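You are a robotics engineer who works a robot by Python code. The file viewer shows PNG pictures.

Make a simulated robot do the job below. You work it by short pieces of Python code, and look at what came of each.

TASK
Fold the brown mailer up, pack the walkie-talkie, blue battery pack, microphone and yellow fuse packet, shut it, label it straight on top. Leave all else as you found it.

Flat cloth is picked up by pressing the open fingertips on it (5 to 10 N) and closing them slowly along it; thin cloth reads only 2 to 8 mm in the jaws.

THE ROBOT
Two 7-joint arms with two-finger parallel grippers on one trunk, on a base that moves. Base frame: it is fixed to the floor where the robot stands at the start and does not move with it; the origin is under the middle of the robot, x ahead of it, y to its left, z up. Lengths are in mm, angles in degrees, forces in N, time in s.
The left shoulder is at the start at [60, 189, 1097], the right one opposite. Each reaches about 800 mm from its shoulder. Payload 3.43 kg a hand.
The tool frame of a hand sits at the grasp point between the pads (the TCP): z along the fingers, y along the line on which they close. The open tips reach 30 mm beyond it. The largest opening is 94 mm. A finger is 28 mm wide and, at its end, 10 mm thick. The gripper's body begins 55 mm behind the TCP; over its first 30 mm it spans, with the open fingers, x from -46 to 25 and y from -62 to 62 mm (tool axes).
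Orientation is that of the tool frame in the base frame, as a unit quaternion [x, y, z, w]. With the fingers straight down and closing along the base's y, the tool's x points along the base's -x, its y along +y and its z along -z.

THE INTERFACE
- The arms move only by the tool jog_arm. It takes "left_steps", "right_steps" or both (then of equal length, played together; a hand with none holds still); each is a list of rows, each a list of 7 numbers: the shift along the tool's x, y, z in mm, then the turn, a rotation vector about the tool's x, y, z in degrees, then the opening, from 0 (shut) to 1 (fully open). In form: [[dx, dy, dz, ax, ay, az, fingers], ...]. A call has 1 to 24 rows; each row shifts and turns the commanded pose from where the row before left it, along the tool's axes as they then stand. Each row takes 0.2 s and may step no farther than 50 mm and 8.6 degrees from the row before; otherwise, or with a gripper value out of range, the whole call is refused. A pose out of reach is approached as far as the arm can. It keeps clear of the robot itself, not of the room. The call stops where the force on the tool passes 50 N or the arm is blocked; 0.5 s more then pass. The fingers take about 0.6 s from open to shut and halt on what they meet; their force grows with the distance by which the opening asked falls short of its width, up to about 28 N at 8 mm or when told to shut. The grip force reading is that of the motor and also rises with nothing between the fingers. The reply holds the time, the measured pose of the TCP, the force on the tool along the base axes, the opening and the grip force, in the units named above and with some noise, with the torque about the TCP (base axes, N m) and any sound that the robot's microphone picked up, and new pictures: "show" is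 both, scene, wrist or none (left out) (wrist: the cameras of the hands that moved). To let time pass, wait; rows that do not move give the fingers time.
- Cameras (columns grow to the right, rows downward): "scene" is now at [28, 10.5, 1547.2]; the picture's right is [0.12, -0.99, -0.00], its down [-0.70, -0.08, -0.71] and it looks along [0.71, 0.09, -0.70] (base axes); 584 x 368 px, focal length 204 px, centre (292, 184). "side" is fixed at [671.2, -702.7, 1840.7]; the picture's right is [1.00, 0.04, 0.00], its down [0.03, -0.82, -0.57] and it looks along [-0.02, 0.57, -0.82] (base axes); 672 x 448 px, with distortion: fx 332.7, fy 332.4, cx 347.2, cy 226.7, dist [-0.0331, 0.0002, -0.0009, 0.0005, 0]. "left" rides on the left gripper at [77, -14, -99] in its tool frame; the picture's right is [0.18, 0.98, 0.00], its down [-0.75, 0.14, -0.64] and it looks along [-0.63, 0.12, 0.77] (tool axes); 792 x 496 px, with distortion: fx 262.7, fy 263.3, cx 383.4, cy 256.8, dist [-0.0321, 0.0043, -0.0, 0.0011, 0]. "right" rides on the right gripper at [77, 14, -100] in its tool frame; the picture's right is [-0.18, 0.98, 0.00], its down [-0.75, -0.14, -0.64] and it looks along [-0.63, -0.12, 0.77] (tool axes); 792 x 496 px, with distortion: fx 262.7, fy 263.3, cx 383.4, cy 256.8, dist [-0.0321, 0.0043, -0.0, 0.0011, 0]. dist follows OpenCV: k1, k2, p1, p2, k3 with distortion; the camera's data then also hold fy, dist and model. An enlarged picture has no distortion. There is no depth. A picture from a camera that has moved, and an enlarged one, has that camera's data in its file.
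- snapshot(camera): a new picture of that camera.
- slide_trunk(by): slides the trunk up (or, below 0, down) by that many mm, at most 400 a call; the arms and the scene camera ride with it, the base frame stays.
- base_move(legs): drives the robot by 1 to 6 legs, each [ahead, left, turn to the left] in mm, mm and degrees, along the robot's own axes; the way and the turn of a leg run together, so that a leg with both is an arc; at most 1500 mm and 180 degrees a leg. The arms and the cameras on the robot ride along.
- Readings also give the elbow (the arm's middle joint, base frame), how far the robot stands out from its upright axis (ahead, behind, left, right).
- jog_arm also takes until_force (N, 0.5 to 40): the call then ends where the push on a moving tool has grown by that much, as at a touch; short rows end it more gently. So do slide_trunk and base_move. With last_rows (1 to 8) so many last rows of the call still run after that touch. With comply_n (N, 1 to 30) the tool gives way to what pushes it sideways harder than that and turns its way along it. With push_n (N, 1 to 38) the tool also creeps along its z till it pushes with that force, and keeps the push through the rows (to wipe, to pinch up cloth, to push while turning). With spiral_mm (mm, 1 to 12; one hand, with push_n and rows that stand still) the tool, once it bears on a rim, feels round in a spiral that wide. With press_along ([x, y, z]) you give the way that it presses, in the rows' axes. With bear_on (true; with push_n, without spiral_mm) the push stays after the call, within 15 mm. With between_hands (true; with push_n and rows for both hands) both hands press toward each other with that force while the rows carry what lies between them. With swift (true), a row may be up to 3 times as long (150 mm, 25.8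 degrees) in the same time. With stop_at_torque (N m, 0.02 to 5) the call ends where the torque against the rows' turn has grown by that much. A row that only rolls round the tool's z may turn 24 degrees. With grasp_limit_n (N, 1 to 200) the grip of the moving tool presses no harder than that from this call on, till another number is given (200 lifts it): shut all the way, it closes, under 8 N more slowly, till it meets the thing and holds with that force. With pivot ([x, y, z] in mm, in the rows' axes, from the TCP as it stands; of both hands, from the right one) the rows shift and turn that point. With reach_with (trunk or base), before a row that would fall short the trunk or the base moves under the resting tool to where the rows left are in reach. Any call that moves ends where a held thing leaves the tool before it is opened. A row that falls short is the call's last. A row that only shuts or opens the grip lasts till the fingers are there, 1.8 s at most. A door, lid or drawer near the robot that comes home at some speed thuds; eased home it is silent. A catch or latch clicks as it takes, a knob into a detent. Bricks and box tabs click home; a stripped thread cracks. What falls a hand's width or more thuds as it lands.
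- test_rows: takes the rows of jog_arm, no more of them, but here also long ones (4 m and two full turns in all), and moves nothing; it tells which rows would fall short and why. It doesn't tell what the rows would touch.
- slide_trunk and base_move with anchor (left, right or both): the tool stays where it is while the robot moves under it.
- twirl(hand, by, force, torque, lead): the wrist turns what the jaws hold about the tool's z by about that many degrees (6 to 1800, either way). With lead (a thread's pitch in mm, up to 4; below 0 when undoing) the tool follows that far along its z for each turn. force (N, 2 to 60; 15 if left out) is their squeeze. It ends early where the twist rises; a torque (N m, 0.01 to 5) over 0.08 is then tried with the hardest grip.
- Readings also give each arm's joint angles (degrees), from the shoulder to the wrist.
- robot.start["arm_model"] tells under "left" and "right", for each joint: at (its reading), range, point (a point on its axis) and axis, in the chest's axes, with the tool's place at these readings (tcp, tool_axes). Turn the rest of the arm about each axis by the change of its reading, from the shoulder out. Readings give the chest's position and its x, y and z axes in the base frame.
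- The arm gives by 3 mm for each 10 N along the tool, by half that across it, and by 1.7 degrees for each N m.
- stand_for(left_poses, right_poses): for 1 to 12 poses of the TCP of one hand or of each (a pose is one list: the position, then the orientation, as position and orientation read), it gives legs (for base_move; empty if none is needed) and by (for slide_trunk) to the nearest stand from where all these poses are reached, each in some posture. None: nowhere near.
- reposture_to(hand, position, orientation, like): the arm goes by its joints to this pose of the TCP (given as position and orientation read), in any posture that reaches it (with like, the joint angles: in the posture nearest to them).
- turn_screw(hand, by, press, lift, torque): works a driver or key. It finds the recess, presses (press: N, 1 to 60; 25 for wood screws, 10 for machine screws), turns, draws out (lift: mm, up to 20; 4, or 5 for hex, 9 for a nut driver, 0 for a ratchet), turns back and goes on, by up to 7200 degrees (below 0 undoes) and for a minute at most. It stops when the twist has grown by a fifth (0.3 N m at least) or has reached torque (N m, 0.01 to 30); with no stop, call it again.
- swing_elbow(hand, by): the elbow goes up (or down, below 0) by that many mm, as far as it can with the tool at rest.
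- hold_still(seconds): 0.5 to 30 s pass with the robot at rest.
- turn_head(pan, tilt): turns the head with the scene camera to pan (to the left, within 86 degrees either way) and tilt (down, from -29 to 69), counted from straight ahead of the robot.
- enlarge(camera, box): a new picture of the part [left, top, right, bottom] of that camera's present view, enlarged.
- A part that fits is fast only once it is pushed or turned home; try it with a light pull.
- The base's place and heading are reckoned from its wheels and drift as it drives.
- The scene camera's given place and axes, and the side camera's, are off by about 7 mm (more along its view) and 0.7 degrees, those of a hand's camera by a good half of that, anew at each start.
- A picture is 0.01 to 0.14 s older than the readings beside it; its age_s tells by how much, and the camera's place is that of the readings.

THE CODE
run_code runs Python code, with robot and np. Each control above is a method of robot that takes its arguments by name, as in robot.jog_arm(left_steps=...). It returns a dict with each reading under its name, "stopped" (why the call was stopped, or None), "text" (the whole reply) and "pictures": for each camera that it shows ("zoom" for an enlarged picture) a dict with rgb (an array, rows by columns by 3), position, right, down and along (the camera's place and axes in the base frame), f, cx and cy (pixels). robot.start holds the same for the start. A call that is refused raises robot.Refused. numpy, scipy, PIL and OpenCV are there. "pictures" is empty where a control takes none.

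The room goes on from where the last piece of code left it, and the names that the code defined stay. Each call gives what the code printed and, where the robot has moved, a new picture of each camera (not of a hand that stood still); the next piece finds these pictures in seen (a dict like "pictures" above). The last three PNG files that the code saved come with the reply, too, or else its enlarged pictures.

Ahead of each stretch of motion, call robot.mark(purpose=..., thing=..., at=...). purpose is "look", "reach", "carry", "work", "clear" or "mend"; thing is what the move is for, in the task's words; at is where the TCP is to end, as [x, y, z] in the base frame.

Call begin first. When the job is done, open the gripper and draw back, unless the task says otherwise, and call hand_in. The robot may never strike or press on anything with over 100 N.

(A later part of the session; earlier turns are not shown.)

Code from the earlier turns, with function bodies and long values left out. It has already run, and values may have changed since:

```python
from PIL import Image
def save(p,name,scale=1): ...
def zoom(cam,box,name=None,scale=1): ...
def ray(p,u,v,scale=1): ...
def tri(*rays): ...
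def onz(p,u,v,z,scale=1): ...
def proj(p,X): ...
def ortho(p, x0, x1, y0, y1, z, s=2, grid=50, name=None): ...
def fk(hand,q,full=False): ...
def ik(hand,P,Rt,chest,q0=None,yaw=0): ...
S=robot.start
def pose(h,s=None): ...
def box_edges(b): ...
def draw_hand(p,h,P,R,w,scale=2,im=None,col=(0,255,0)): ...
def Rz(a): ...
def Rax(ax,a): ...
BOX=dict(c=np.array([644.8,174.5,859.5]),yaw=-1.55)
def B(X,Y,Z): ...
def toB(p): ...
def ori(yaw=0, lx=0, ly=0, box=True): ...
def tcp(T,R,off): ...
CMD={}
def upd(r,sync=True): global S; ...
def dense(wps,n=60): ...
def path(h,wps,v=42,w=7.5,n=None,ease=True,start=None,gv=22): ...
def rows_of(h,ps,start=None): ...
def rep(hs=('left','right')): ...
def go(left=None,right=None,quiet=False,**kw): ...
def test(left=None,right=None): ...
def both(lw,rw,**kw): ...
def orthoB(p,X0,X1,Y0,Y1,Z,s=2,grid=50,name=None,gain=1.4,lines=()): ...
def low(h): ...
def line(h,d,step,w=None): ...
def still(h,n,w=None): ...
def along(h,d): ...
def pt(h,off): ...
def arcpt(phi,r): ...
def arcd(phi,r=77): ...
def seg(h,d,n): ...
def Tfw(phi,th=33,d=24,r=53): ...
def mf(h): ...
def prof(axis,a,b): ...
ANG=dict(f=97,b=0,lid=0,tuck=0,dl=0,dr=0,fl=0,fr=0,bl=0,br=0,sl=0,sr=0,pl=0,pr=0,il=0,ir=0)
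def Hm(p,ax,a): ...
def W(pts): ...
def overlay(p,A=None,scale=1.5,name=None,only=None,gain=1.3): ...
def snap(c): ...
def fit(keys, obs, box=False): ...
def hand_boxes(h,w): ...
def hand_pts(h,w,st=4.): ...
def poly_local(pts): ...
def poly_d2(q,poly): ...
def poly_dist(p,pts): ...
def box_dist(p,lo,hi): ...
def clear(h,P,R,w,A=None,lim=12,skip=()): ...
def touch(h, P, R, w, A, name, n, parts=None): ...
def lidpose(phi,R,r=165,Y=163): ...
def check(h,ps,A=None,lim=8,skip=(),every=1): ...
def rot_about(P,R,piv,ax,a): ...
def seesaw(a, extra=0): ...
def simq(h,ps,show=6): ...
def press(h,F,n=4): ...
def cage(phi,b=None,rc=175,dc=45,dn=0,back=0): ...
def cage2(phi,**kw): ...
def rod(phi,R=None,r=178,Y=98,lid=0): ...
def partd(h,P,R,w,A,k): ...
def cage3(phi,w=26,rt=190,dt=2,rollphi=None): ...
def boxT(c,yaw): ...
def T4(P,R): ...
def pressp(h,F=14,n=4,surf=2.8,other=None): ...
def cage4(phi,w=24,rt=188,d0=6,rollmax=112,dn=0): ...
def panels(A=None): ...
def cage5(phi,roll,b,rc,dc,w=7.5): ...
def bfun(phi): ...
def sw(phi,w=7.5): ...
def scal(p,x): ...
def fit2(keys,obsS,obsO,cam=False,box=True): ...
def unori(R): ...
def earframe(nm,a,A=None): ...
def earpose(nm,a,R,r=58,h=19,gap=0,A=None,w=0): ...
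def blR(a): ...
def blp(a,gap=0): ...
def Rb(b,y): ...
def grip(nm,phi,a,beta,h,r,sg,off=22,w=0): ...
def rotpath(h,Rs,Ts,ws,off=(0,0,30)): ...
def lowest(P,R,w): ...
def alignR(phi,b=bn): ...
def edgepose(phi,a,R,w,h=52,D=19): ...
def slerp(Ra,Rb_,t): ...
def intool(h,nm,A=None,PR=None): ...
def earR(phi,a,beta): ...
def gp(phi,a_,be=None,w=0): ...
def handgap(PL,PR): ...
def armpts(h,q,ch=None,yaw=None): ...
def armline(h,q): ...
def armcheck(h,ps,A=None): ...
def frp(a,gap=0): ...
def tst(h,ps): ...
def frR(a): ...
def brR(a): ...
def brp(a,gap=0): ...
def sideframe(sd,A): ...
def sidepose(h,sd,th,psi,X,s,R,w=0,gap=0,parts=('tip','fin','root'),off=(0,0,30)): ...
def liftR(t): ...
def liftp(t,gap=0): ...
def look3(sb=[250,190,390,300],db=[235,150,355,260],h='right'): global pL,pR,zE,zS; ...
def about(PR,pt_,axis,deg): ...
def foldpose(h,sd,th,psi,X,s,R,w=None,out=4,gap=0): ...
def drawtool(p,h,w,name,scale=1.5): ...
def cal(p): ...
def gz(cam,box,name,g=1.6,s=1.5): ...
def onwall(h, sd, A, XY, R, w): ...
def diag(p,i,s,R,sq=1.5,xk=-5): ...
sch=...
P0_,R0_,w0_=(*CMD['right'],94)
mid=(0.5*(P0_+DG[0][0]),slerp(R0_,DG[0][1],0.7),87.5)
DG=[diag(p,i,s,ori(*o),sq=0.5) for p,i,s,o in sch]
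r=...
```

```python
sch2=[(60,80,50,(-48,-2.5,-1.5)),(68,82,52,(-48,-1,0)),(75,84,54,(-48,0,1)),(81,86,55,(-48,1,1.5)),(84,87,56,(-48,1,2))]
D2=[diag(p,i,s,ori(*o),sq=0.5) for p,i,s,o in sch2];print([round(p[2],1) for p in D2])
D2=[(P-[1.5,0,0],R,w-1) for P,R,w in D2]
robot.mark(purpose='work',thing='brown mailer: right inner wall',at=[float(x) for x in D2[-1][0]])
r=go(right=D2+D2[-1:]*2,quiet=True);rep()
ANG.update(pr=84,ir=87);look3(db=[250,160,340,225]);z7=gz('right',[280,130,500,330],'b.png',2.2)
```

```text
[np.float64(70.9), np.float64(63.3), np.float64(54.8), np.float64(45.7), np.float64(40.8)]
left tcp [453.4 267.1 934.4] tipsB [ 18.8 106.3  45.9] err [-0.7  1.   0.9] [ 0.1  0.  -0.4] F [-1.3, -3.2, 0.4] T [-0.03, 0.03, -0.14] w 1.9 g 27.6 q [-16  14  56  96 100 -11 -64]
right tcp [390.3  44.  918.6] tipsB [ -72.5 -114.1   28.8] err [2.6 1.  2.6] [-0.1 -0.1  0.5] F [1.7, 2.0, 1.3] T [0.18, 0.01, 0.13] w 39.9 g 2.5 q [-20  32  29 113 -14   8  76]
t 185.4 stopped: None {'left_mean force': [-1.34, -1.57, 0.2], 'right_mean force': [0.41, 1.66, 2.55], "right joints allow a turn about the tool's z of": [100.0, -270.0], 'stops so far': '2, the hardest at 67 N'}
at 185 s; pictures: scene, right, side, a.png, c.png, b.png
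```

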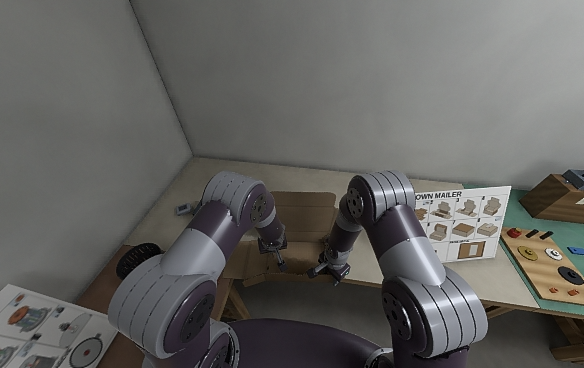

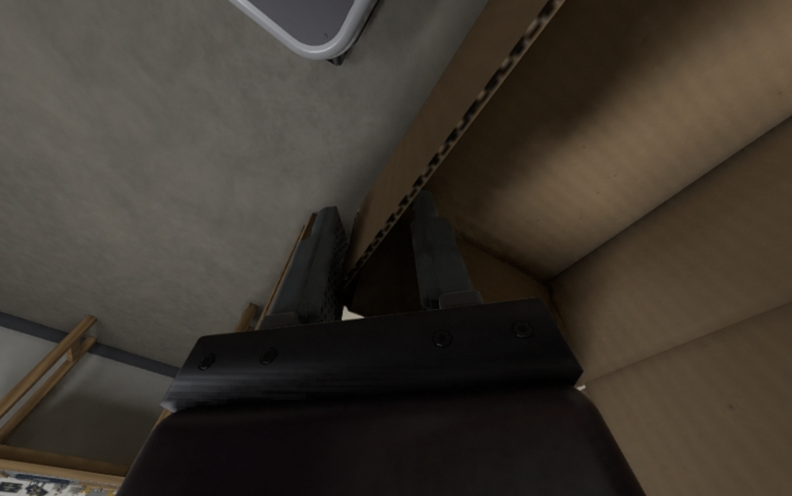

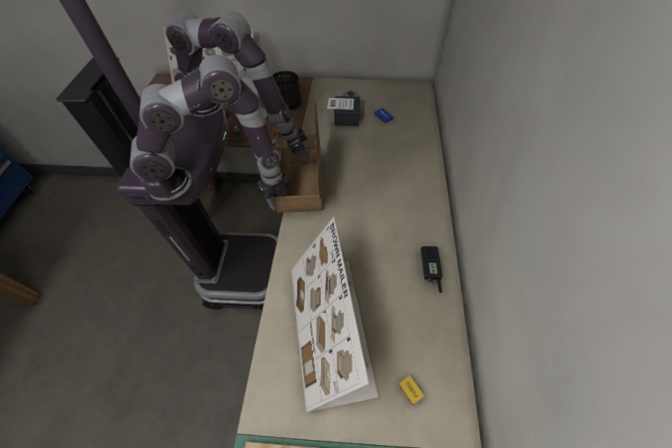

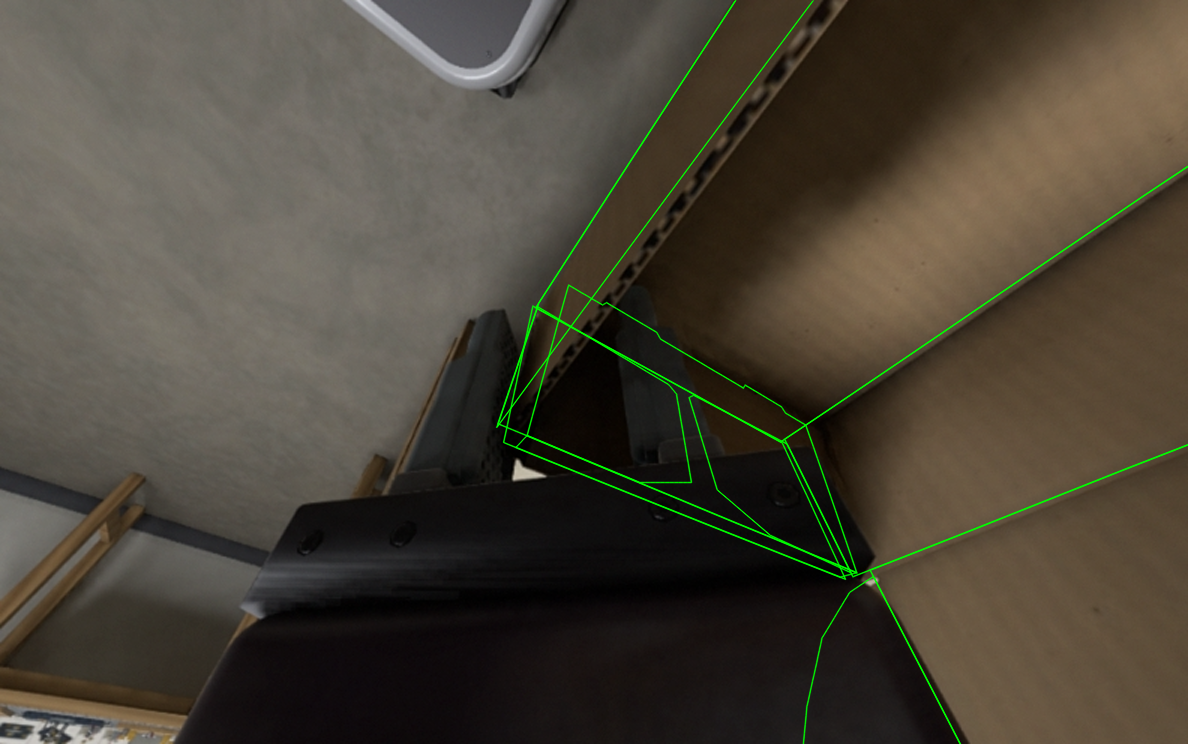

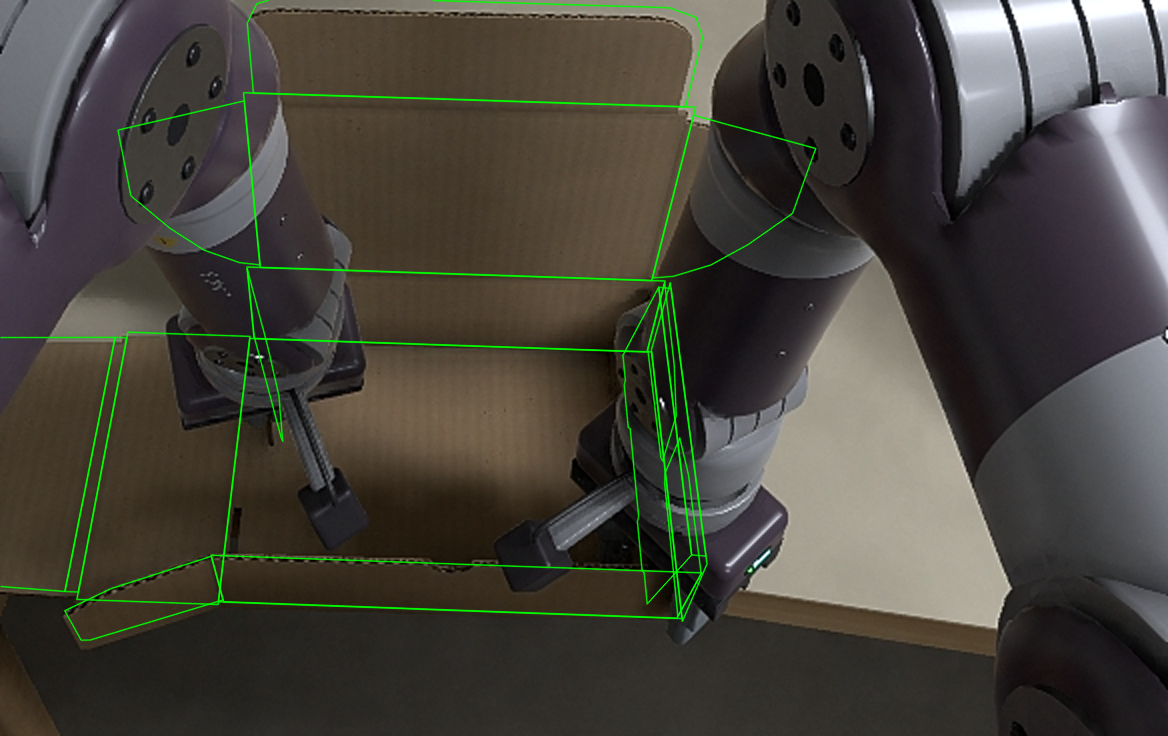

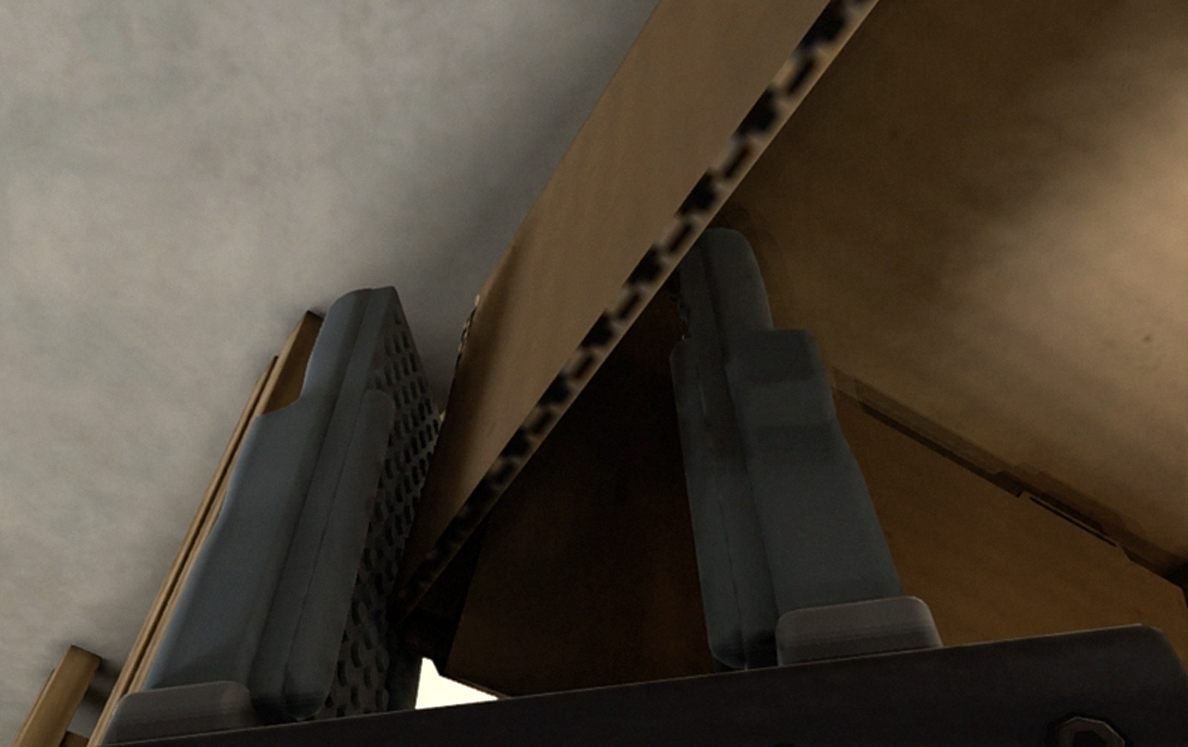

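```python
D3=[diag(p,i,s,ori(-48,1,2),sq=0.5) for p,i,s in [(86,88.5,56),(88,89.5,56),(90,90,56)]];print([round(p[2],1) for p in D3])
D3=[(P-[2,0.5,0],R,w-d) for (P,R,w),d in zip(D3,(1.5,2,3))]
r=go(right=D3+D3[-1:]*2,quiet=True);rep();print([l for l in r['text'].split('\n') if 'sound' in l or 'click' in l or 'heard' in l])
ANG.update(pr=90,ir=90);look3(db=[250,160,340,225]);z7=gz('right',[280,130,600,380],'b.png',2.2)
```

```text
[np.float64(35.8), np.float64(31.5), np.float64(27.8)]
left tcp [453.2 267.3 934.3] tipsB [ 18.7 106.5  45.8] err [-0.9  1.2  0.8] [-0.  -0.1 -0.5] F [-2.1, -4.3, -1.0] T [-0.06, 0.0, -0.24] w 1.9 g 28.0 q [-16  13  56  96 100 -11 -64]
right tcp [386.   38.8 914.9] tipsB [ -77.  -118.8   25.1] err [3.3 1.1 0.8] [ 0.3 -0.6  0.4] F [3.8, 4.3, 5.1] T [0.35, -0.26, 0.15] w 26.4 g 7.6 q [-20  31  31 114 -17   6  79]
t 186.4 stopped: None {'left_mean force': [-2.4, -3.92, -0.15], 'right_mean force': [2.52, 4.34, 5.26], "right joints allow a turn about the tool's z of": [100.0, -300.0], 'stops so far': '2, the hardest at 67 N'}
[]
at 187 s; pictures: scene, right, side, a.png, c.png, b.png
```

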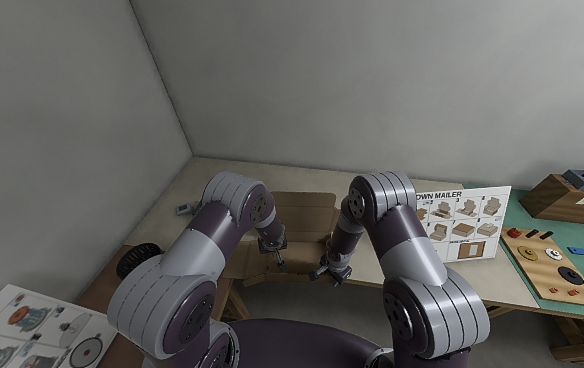

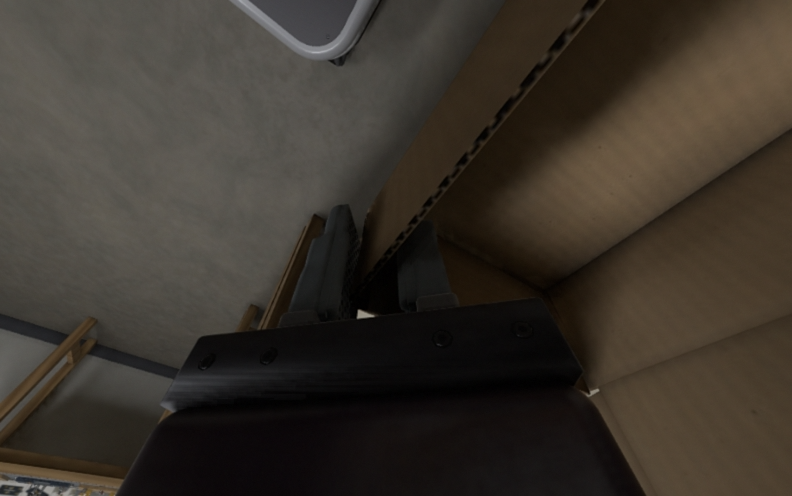

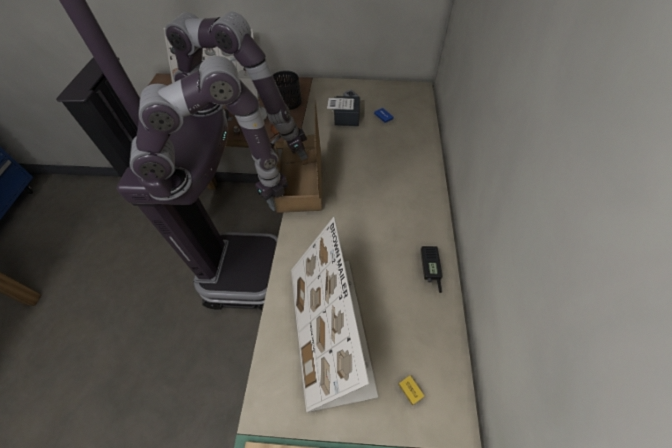

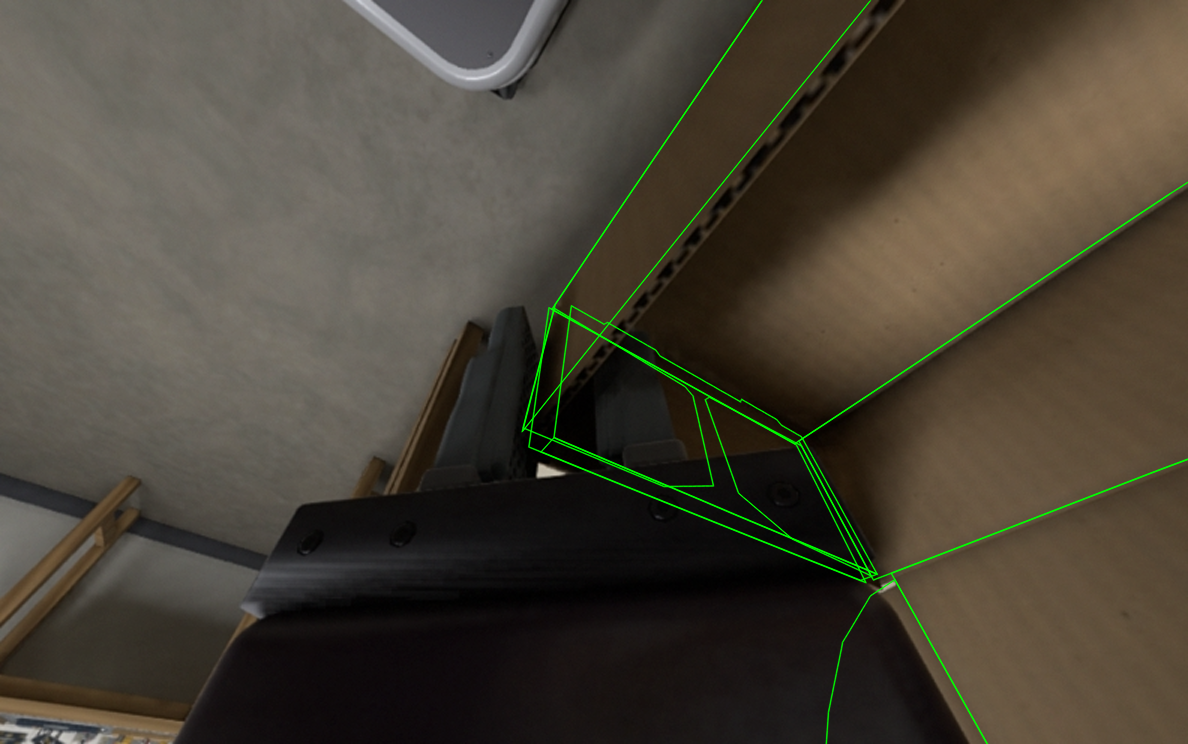

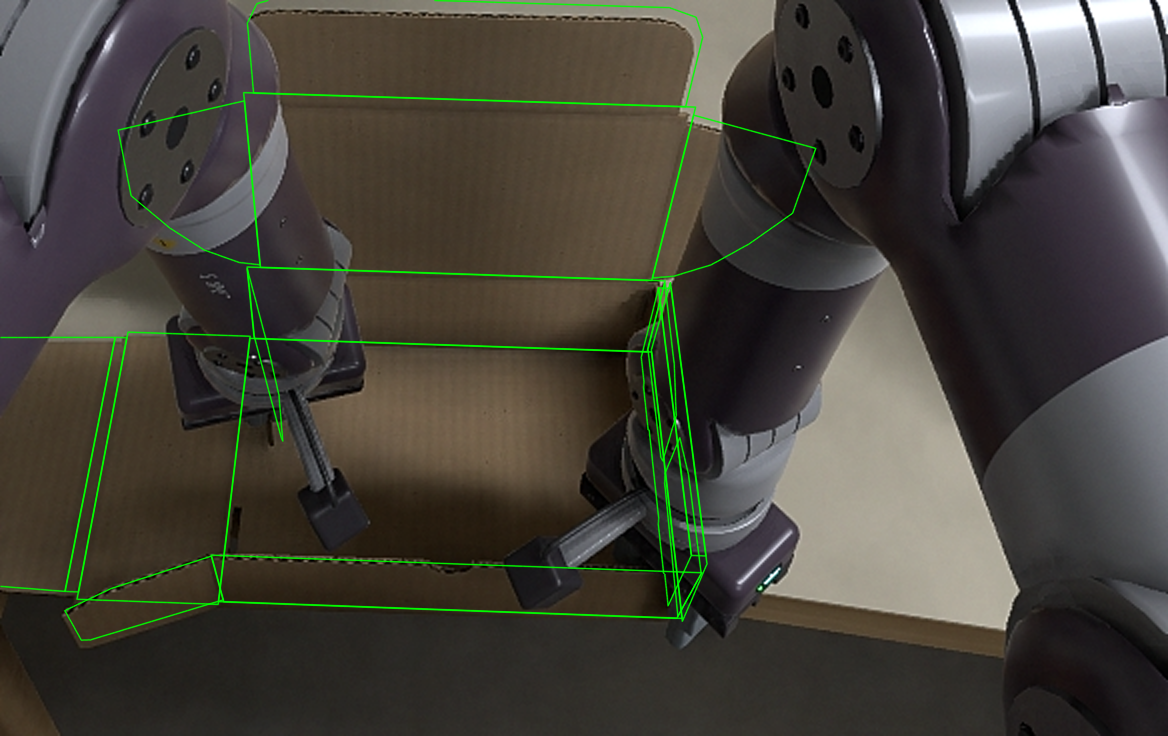

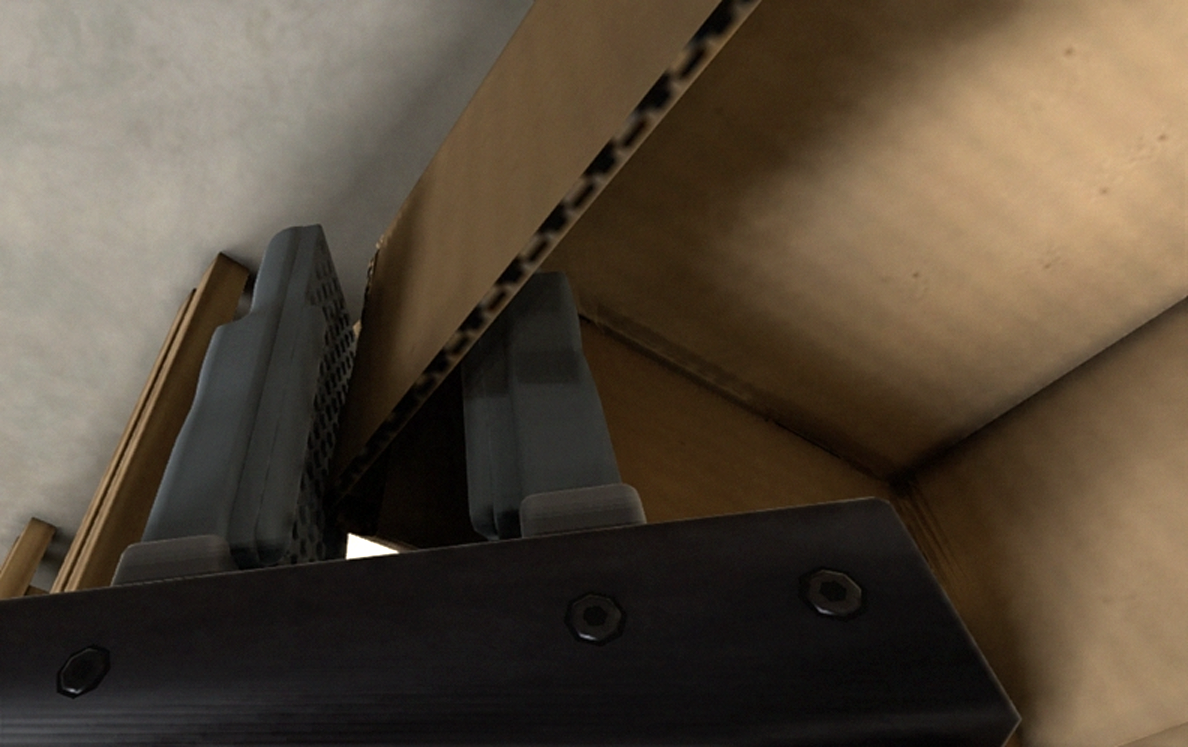

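```python
z7=gz('right',[470,235,570,310],'a.png',3.2);z8=gz('side',[268,180,332,216],'b.png',1.4,1.8);z9=gz('scene',[312,225,342,255],'c.png',2.5,1.8)
print(r['text'])
```

```text
t: 186.4
left_position: [453.2, 267.3, 934.3]
left_orientation: [-0.183, 0.972, 0.032, 0.142]
left_contact_force: [-2.1, -4.3, -1.0]
left_mean force: [-2.4, -3.92, -0.15]
left_ft_torque: [-0.06, 0.0, -0.24]
left_gripper_width: 1.9
left_finger_force: 28.0
left_joint angles: [-15.7, 13.3, 56.0, 95.7, 99.6, -10.7, -64.0]
left_elbow: [299.5, 270.5, 1382.8]
right_position: [386.0, 38.8, 914.9]
right_orientation: [0.363, 0.932, -0.015, 0.004]
right_contact_force: [3.8, 4.3, 5.1]
right_mean force: [2.52, 4.34, 5.26]
right_ft_torque: [0.35, -0.26, 0.15]
right_gripper_width: 26.4
right_finger_force: 7.6
right_joint angles: [-19.5, 30.6, 30.6, 114.1, -17.1, 5.5, 79.0]
right_elbow: [330.8, 26.9, 1385.8]
right joints allow a turn about the tool's z of: [100.0, -300.0]
trunk travel left (down, up): [-777.0, 213.0]
robot x, y, heading: [48.0, 135.9, -0.3]
stands out: [436.0, 248.0, 270.0, 272.0]
chest position: [49.1, 134.7, 1204.5]
chest axes: [[1.0, -0.0017, -0.0013], [0.0017, 1.0, -0.0004], [0.0013, 0.0004, 1.0]]
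head pan, tilt: [6.9, 44.5]
stops so far: 2, the hardest at 67 N
at 187 s; pictures: a.png, b.png, c.png
```

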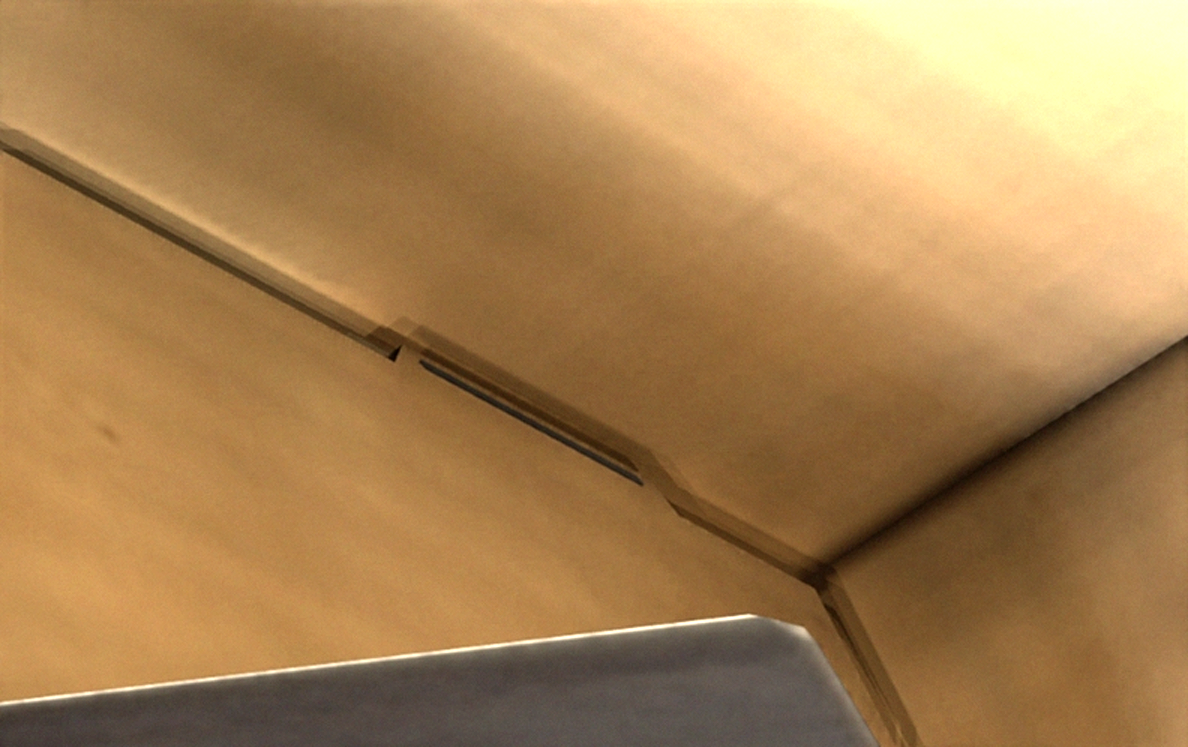

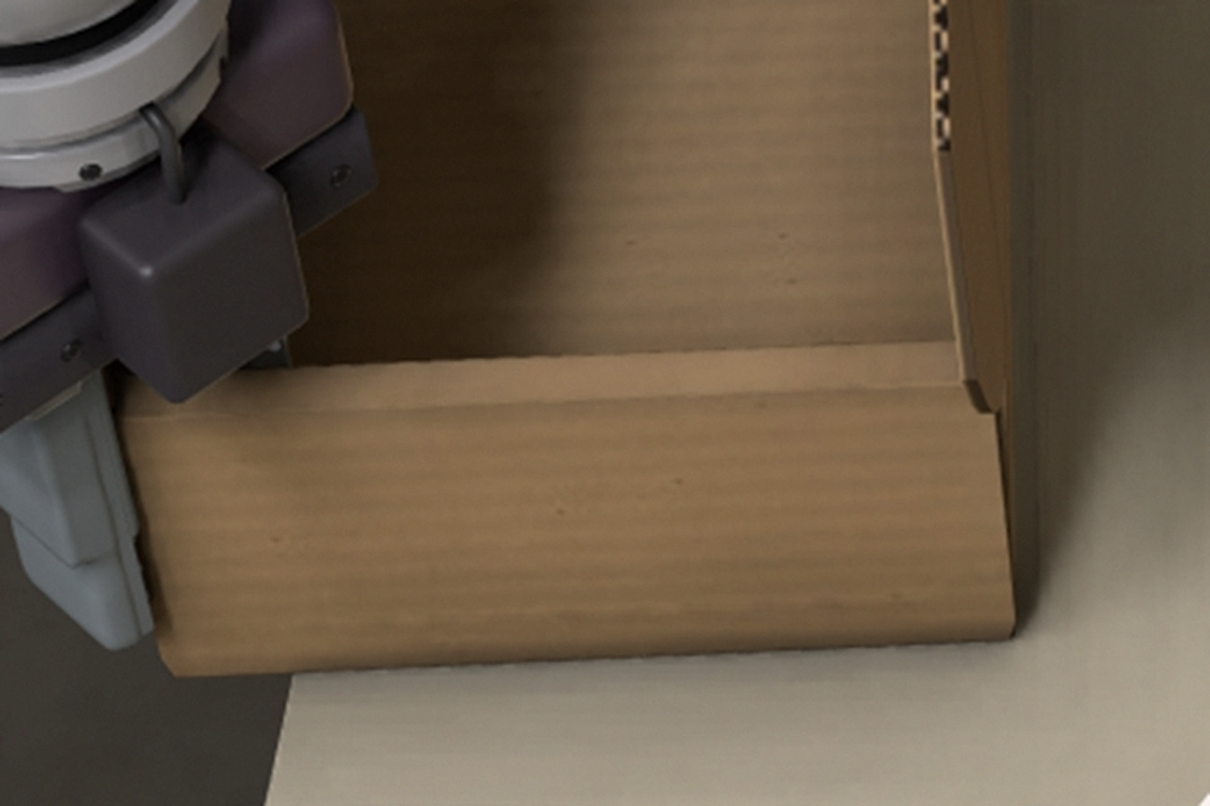

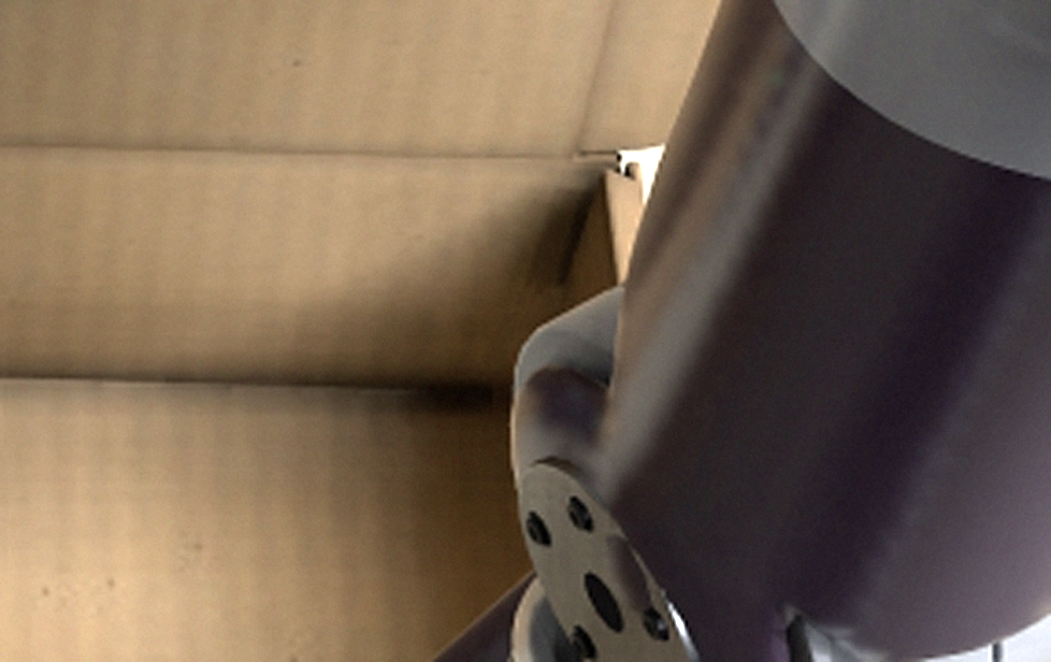

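```python
P,R=CMD['right']
r=go(right=[(P+[0.5,0.5,0],R,21),(P+[0.5,0.5,-1],R,17),(P+[0.5,0.5,-2.5],R,17),(P+[0.5,0.5,-3.5],R,17),(P+[0.5,0.5,-3.5],R,17),(P+[0.5,0.5,-3.5],R,17)],quiet=True);rep()
z7=gz('right',[470,235,570,310],'a.png',3.2);z8=gz('side',[268,180,332,216],'b.png',1.4,1.8);z9=gz('right',[280,130,600,380],'c.png',2.2)
```

```text
left tcp [453.2 267.6 934.3] tipsB [ 18.6 106.8  45.8] err [-0.9  1.5  0.8] [ 0.   0.  -0.3] F [0.1, 0.0, -1.1] T [0.01, -0.16, -0.15] w 1.9 g 27.8 q [-16  14  56  96 100 -11 -64]
right tcp [383.1  37.9 914.3] tipsB [ -79.8 -119.2   24.5] err [-0.1 -0.3  3.7] [ 0.7 -0.9  0.3] F [-2.2, 1.5, 14.7] T [0.7, -0.12, 0.21] w 21.5 g 13.9 q [-19  31  30 114 -17   5  79]
t 188.7 stopped: None {'left_mean force': [-0.12, -1.52, -0.96], 'right_mean force': [-2.29, 1.36, 13.91], "right joints allow a turn about the tool's z of": [100.0, -310.0], 'stops so far': '2, the hardest at 67 N'}
at 189 s; pictures: scene, right, side, a.png, b.png, c.png
```

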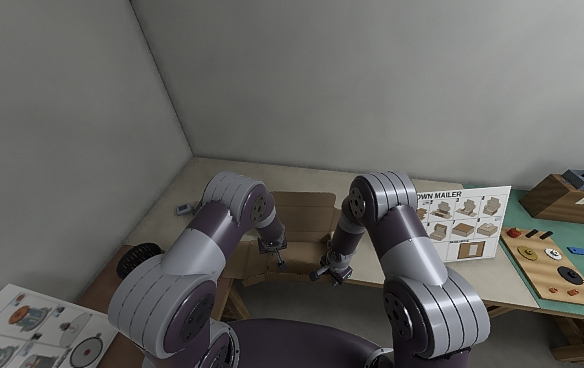

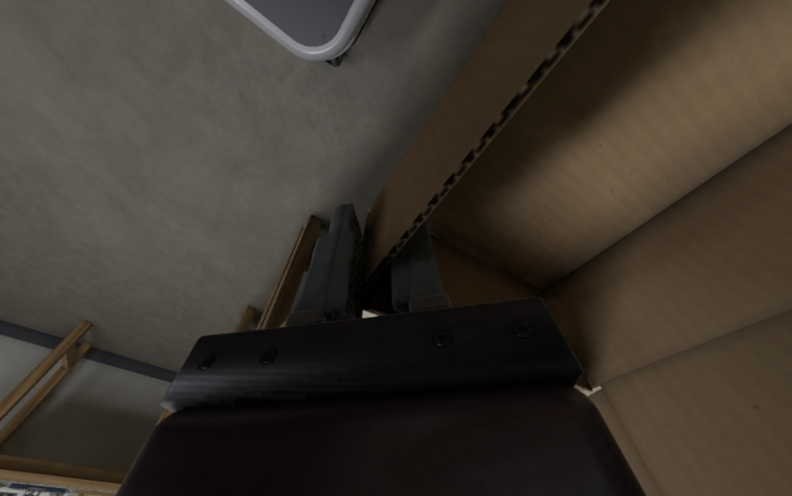

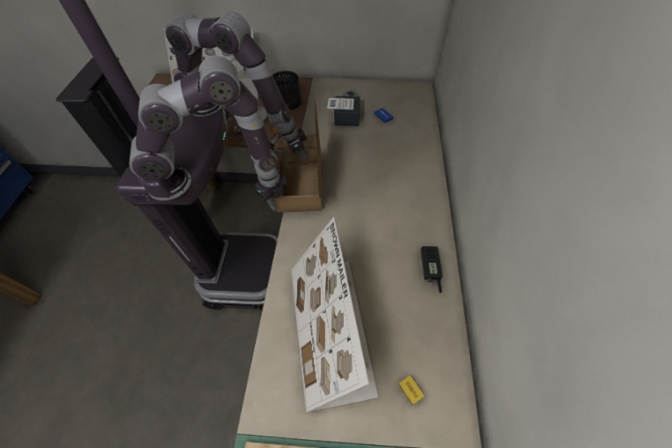

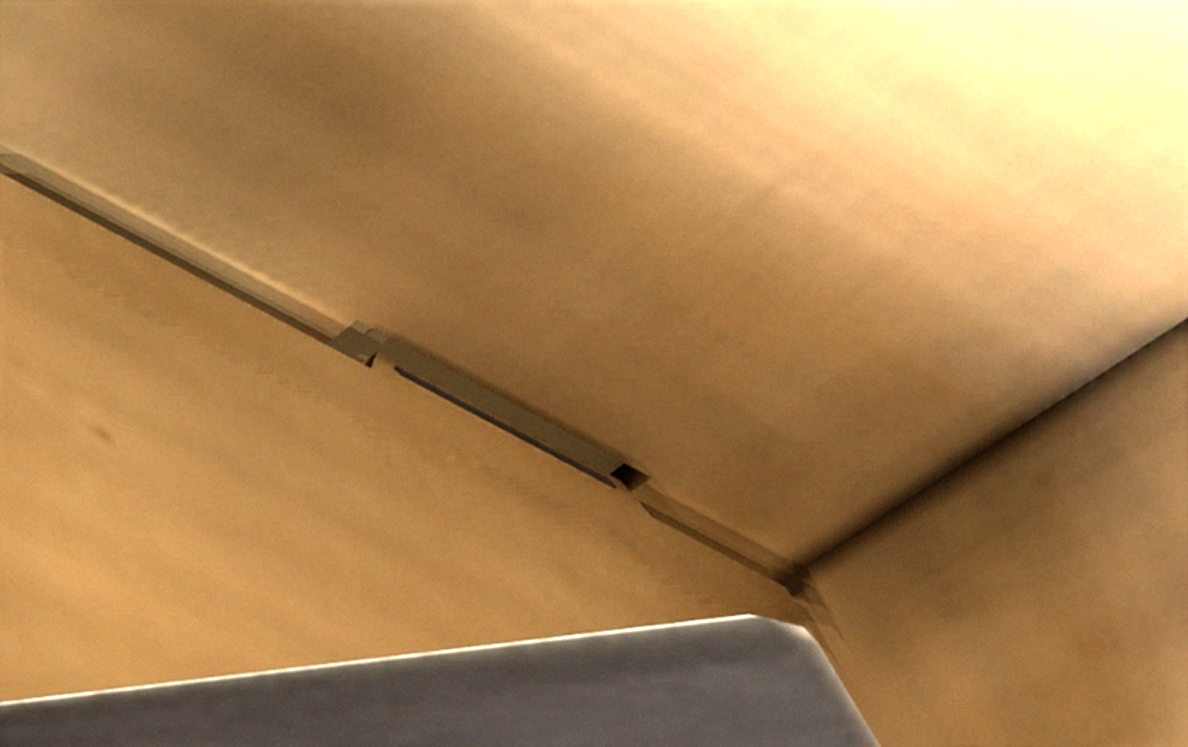

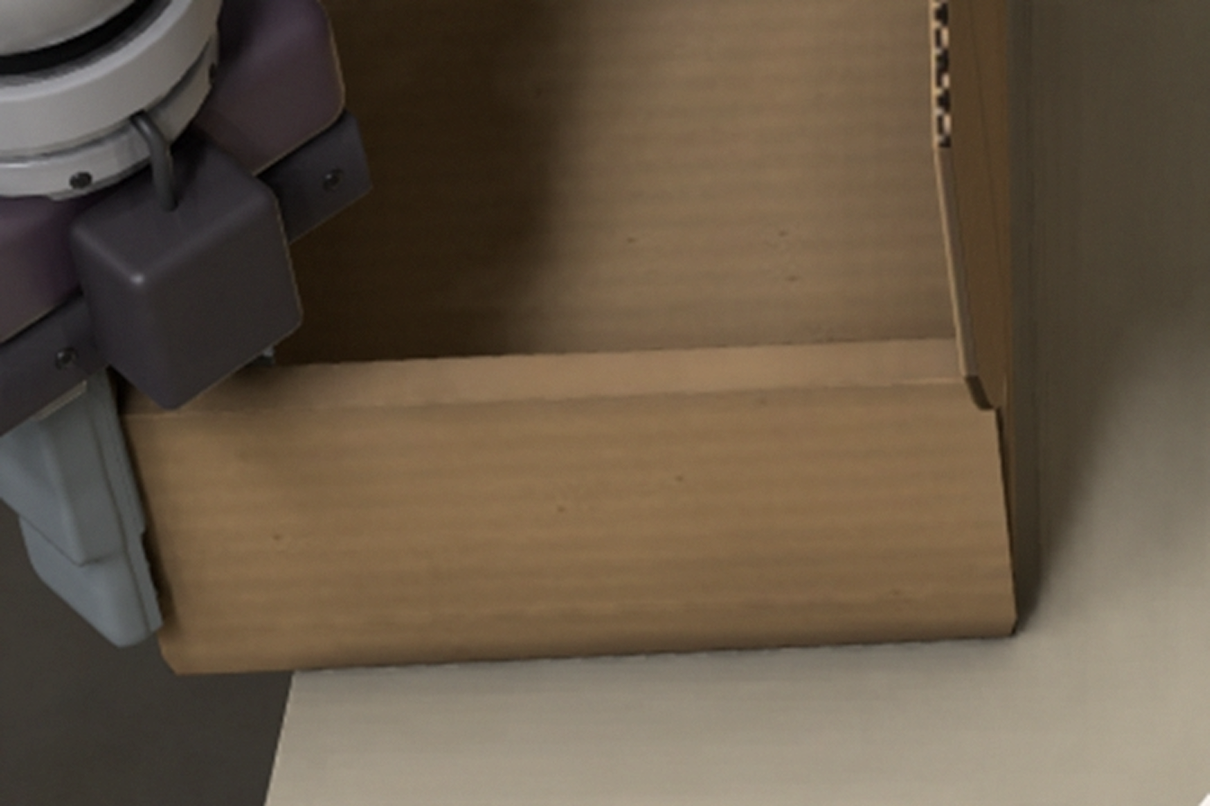

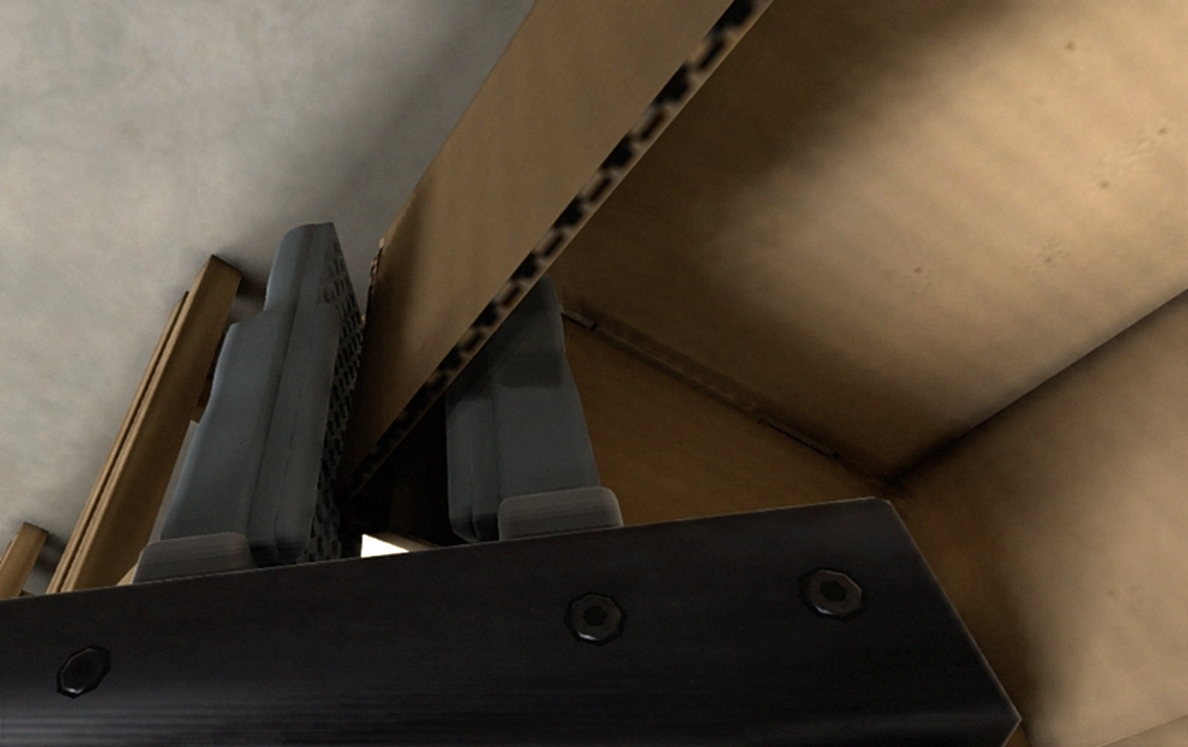

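```python
pR=snap('right');pL=snap('left');ANG.update(f=88.5,b=88.5,pr=65,ir=116)
a,nb,_=fit2(['b'],[],[(z8,1.8,'sr',0,(176,671)),(z8,1.8,'sr',1,(1015,631)),(z7,1.5,'ir',2,(820,592)),(pR,1,'b',3,(594,388))]);print(nb,unori(pose('left')[1]))
overlay(pL,name='a.png');overlay(pR,name='b.png')
RP=ori(-52,-6,17)
P0_,R0_=pose('left')
wps=[(P0_+[-3,0,22],R0_,16),(P0_+[-8,-8,56],ori(8,-15,-2),16)]+rotpath('left',[ori(-25,-10,9),RP,RP],[(14,-5,108),(12,-110,100),(12,-122,91)],[4,0,0])
ps=path('left',wps,v=36);check('left',ps,lim=14);armcheck('left',ps);simq('left',ps,5);print(tst('left',ps))
```

```text
{'b': 85.9} [-0.5  0.3  1.8] res [ 0.2 -0.3  1.9 -3.2 -3.2  0.4  0.2 -0.9]
{'c': array([451.5, 163.3, 859.8]), 'yaw': np.float64(6.875915339711275)} [ 17.1 -15.7  -5.5]
left 12 rows; near: {'bl': (-0.4, 'tip-', 0), 'sr': (10.0, 'tip-', 11), 'pr': (4.6, 'tip-', 11), 'ir': (4.6, 'tip-', 11)}
  arm to sign, lid, other arm; hand gap [292.  77. -51.   0.] [11  5 11 11]
    0 [-15  14  51 100 102 -11 -66   0]
    3 [-17  26  16 123 110  -4 -89   0]
    6 [ -25   43  -12  132  163   -3 -156   13]
    8 [ -31   46  -12  128  163   -2 -164   24]
    11 [ -38   51  -12  120  163   -1 -170   34]
    max step [ 3.3 11.8 20.9 10.3 39.   2.8 43.5] max err 34.7
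left hand would fall short: row 6, 7, 8, 9, 10, 11 (row 6: the arm can't take that pose from this posture; short by 18.0 mm and 6.0 degrees; the last
at 189 s; pictures: scene, side, a.png, b.png
```

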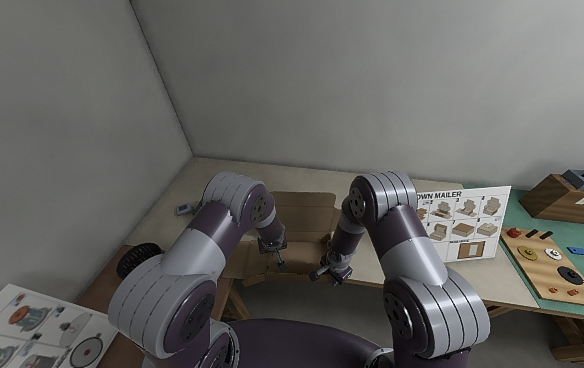

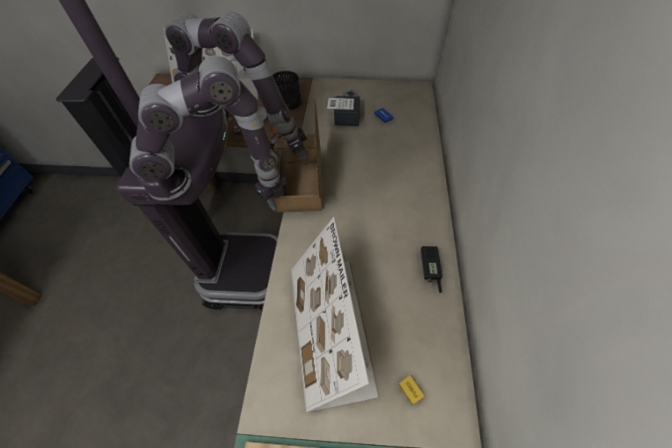

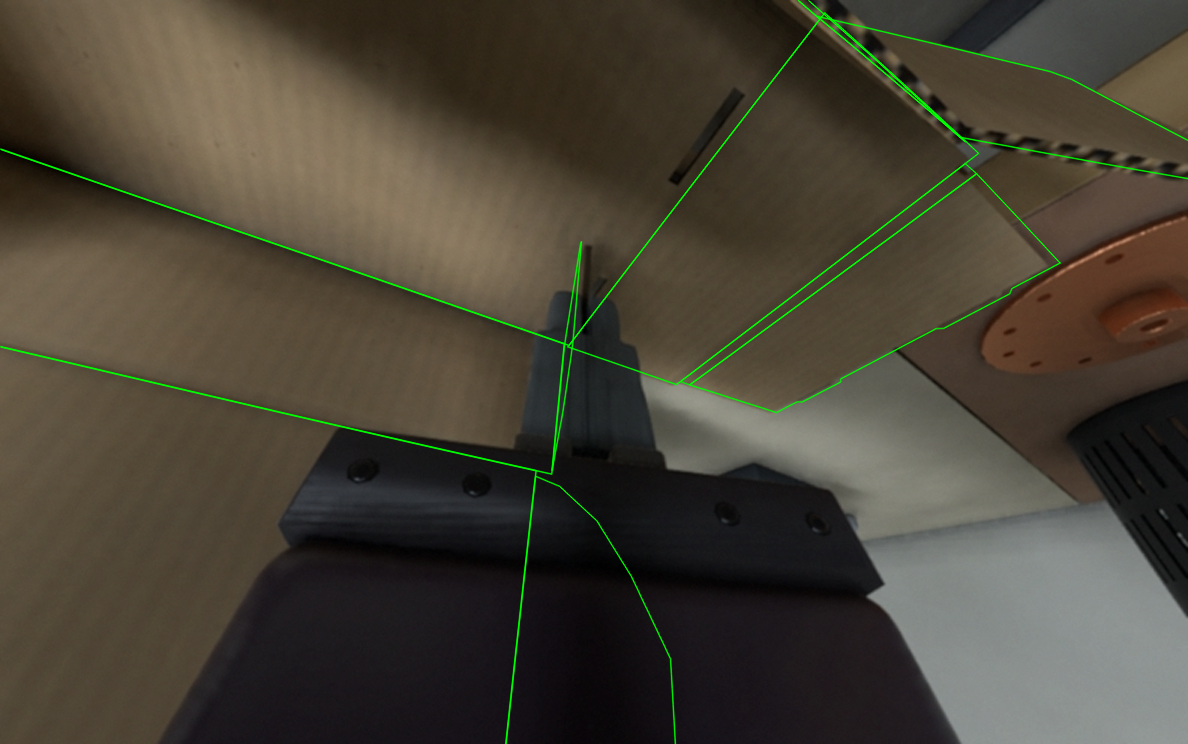

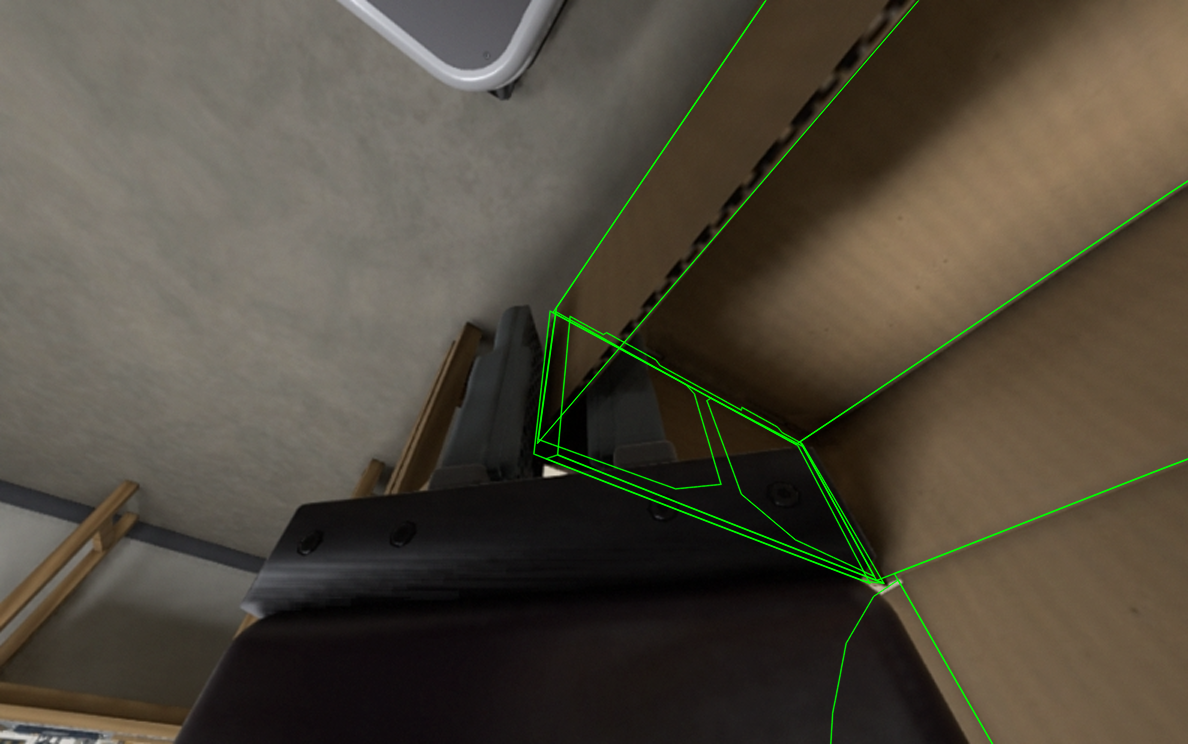

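```python
print(ANG,BOX)
rep()
```

```text
{'f': 88.5, 'b': 88.5, 'lid': 1, 'tuck': 0, 'dl': np.float64(2.3484832550773986), 'dr': 0, 'fl': np.float64(-18.21872403762202), 'fr': 90, 'bl': 109, 'br': 90, 'sl': 0, 'sr': 90, 'pl': 0, 'pr': 65, 'il': 0, 'ir': 116, 'roll': 0} {'c': array([452. , 163. , 859.8]), 'yaw': 5.1}
left tcp [453.2 267.6 934.3] tipsB [ 18.6 106.8  45.8] err [-0.9  1.5  0.8] [ 0.   0.  -0.3] F [0.1, 0.0, -1.1] T [0.01, -0.16, -0.15] w 1.9 g 27.8 q [-16  14  56  96 100 -11 -64]
right tcp [383.1  37.9 914.3] tipsB [ -79.8 -119.2   24.5] err [-0.1 -0.3  3.7] [ 0.7 -0.9  0.3] F [-2.2, 1.5, 14.7] T [0.7, -0.12, 0.21] w 21.5 g 13.9 q [-19  31  30 114 -17   5  79]
t 188.7 stopped: None {'left_mean force': [-0.12, -1.52, -0.96], 'right_mean force': [-2.29, 1.36, 13.91], "right joints allow a turn about the tool's z of": [100.0, -310.0], 'stops so far': '2, the hardest at 67 N'}
at 189 s; pictures: none, as the robot has not moved
```

```python
zS=gz('scene',[200,130,420,330],'a.png',1.3,1.5)
zE=gz('side',[200,110,380,270],'b.png',1.4,1.5)
pL=snap('left');Image.fromarray(pL['rgb']).resize((1188,744)).save('c.png')
```

```text
at 189 s; pictures: a.png, b.png, c.png
```

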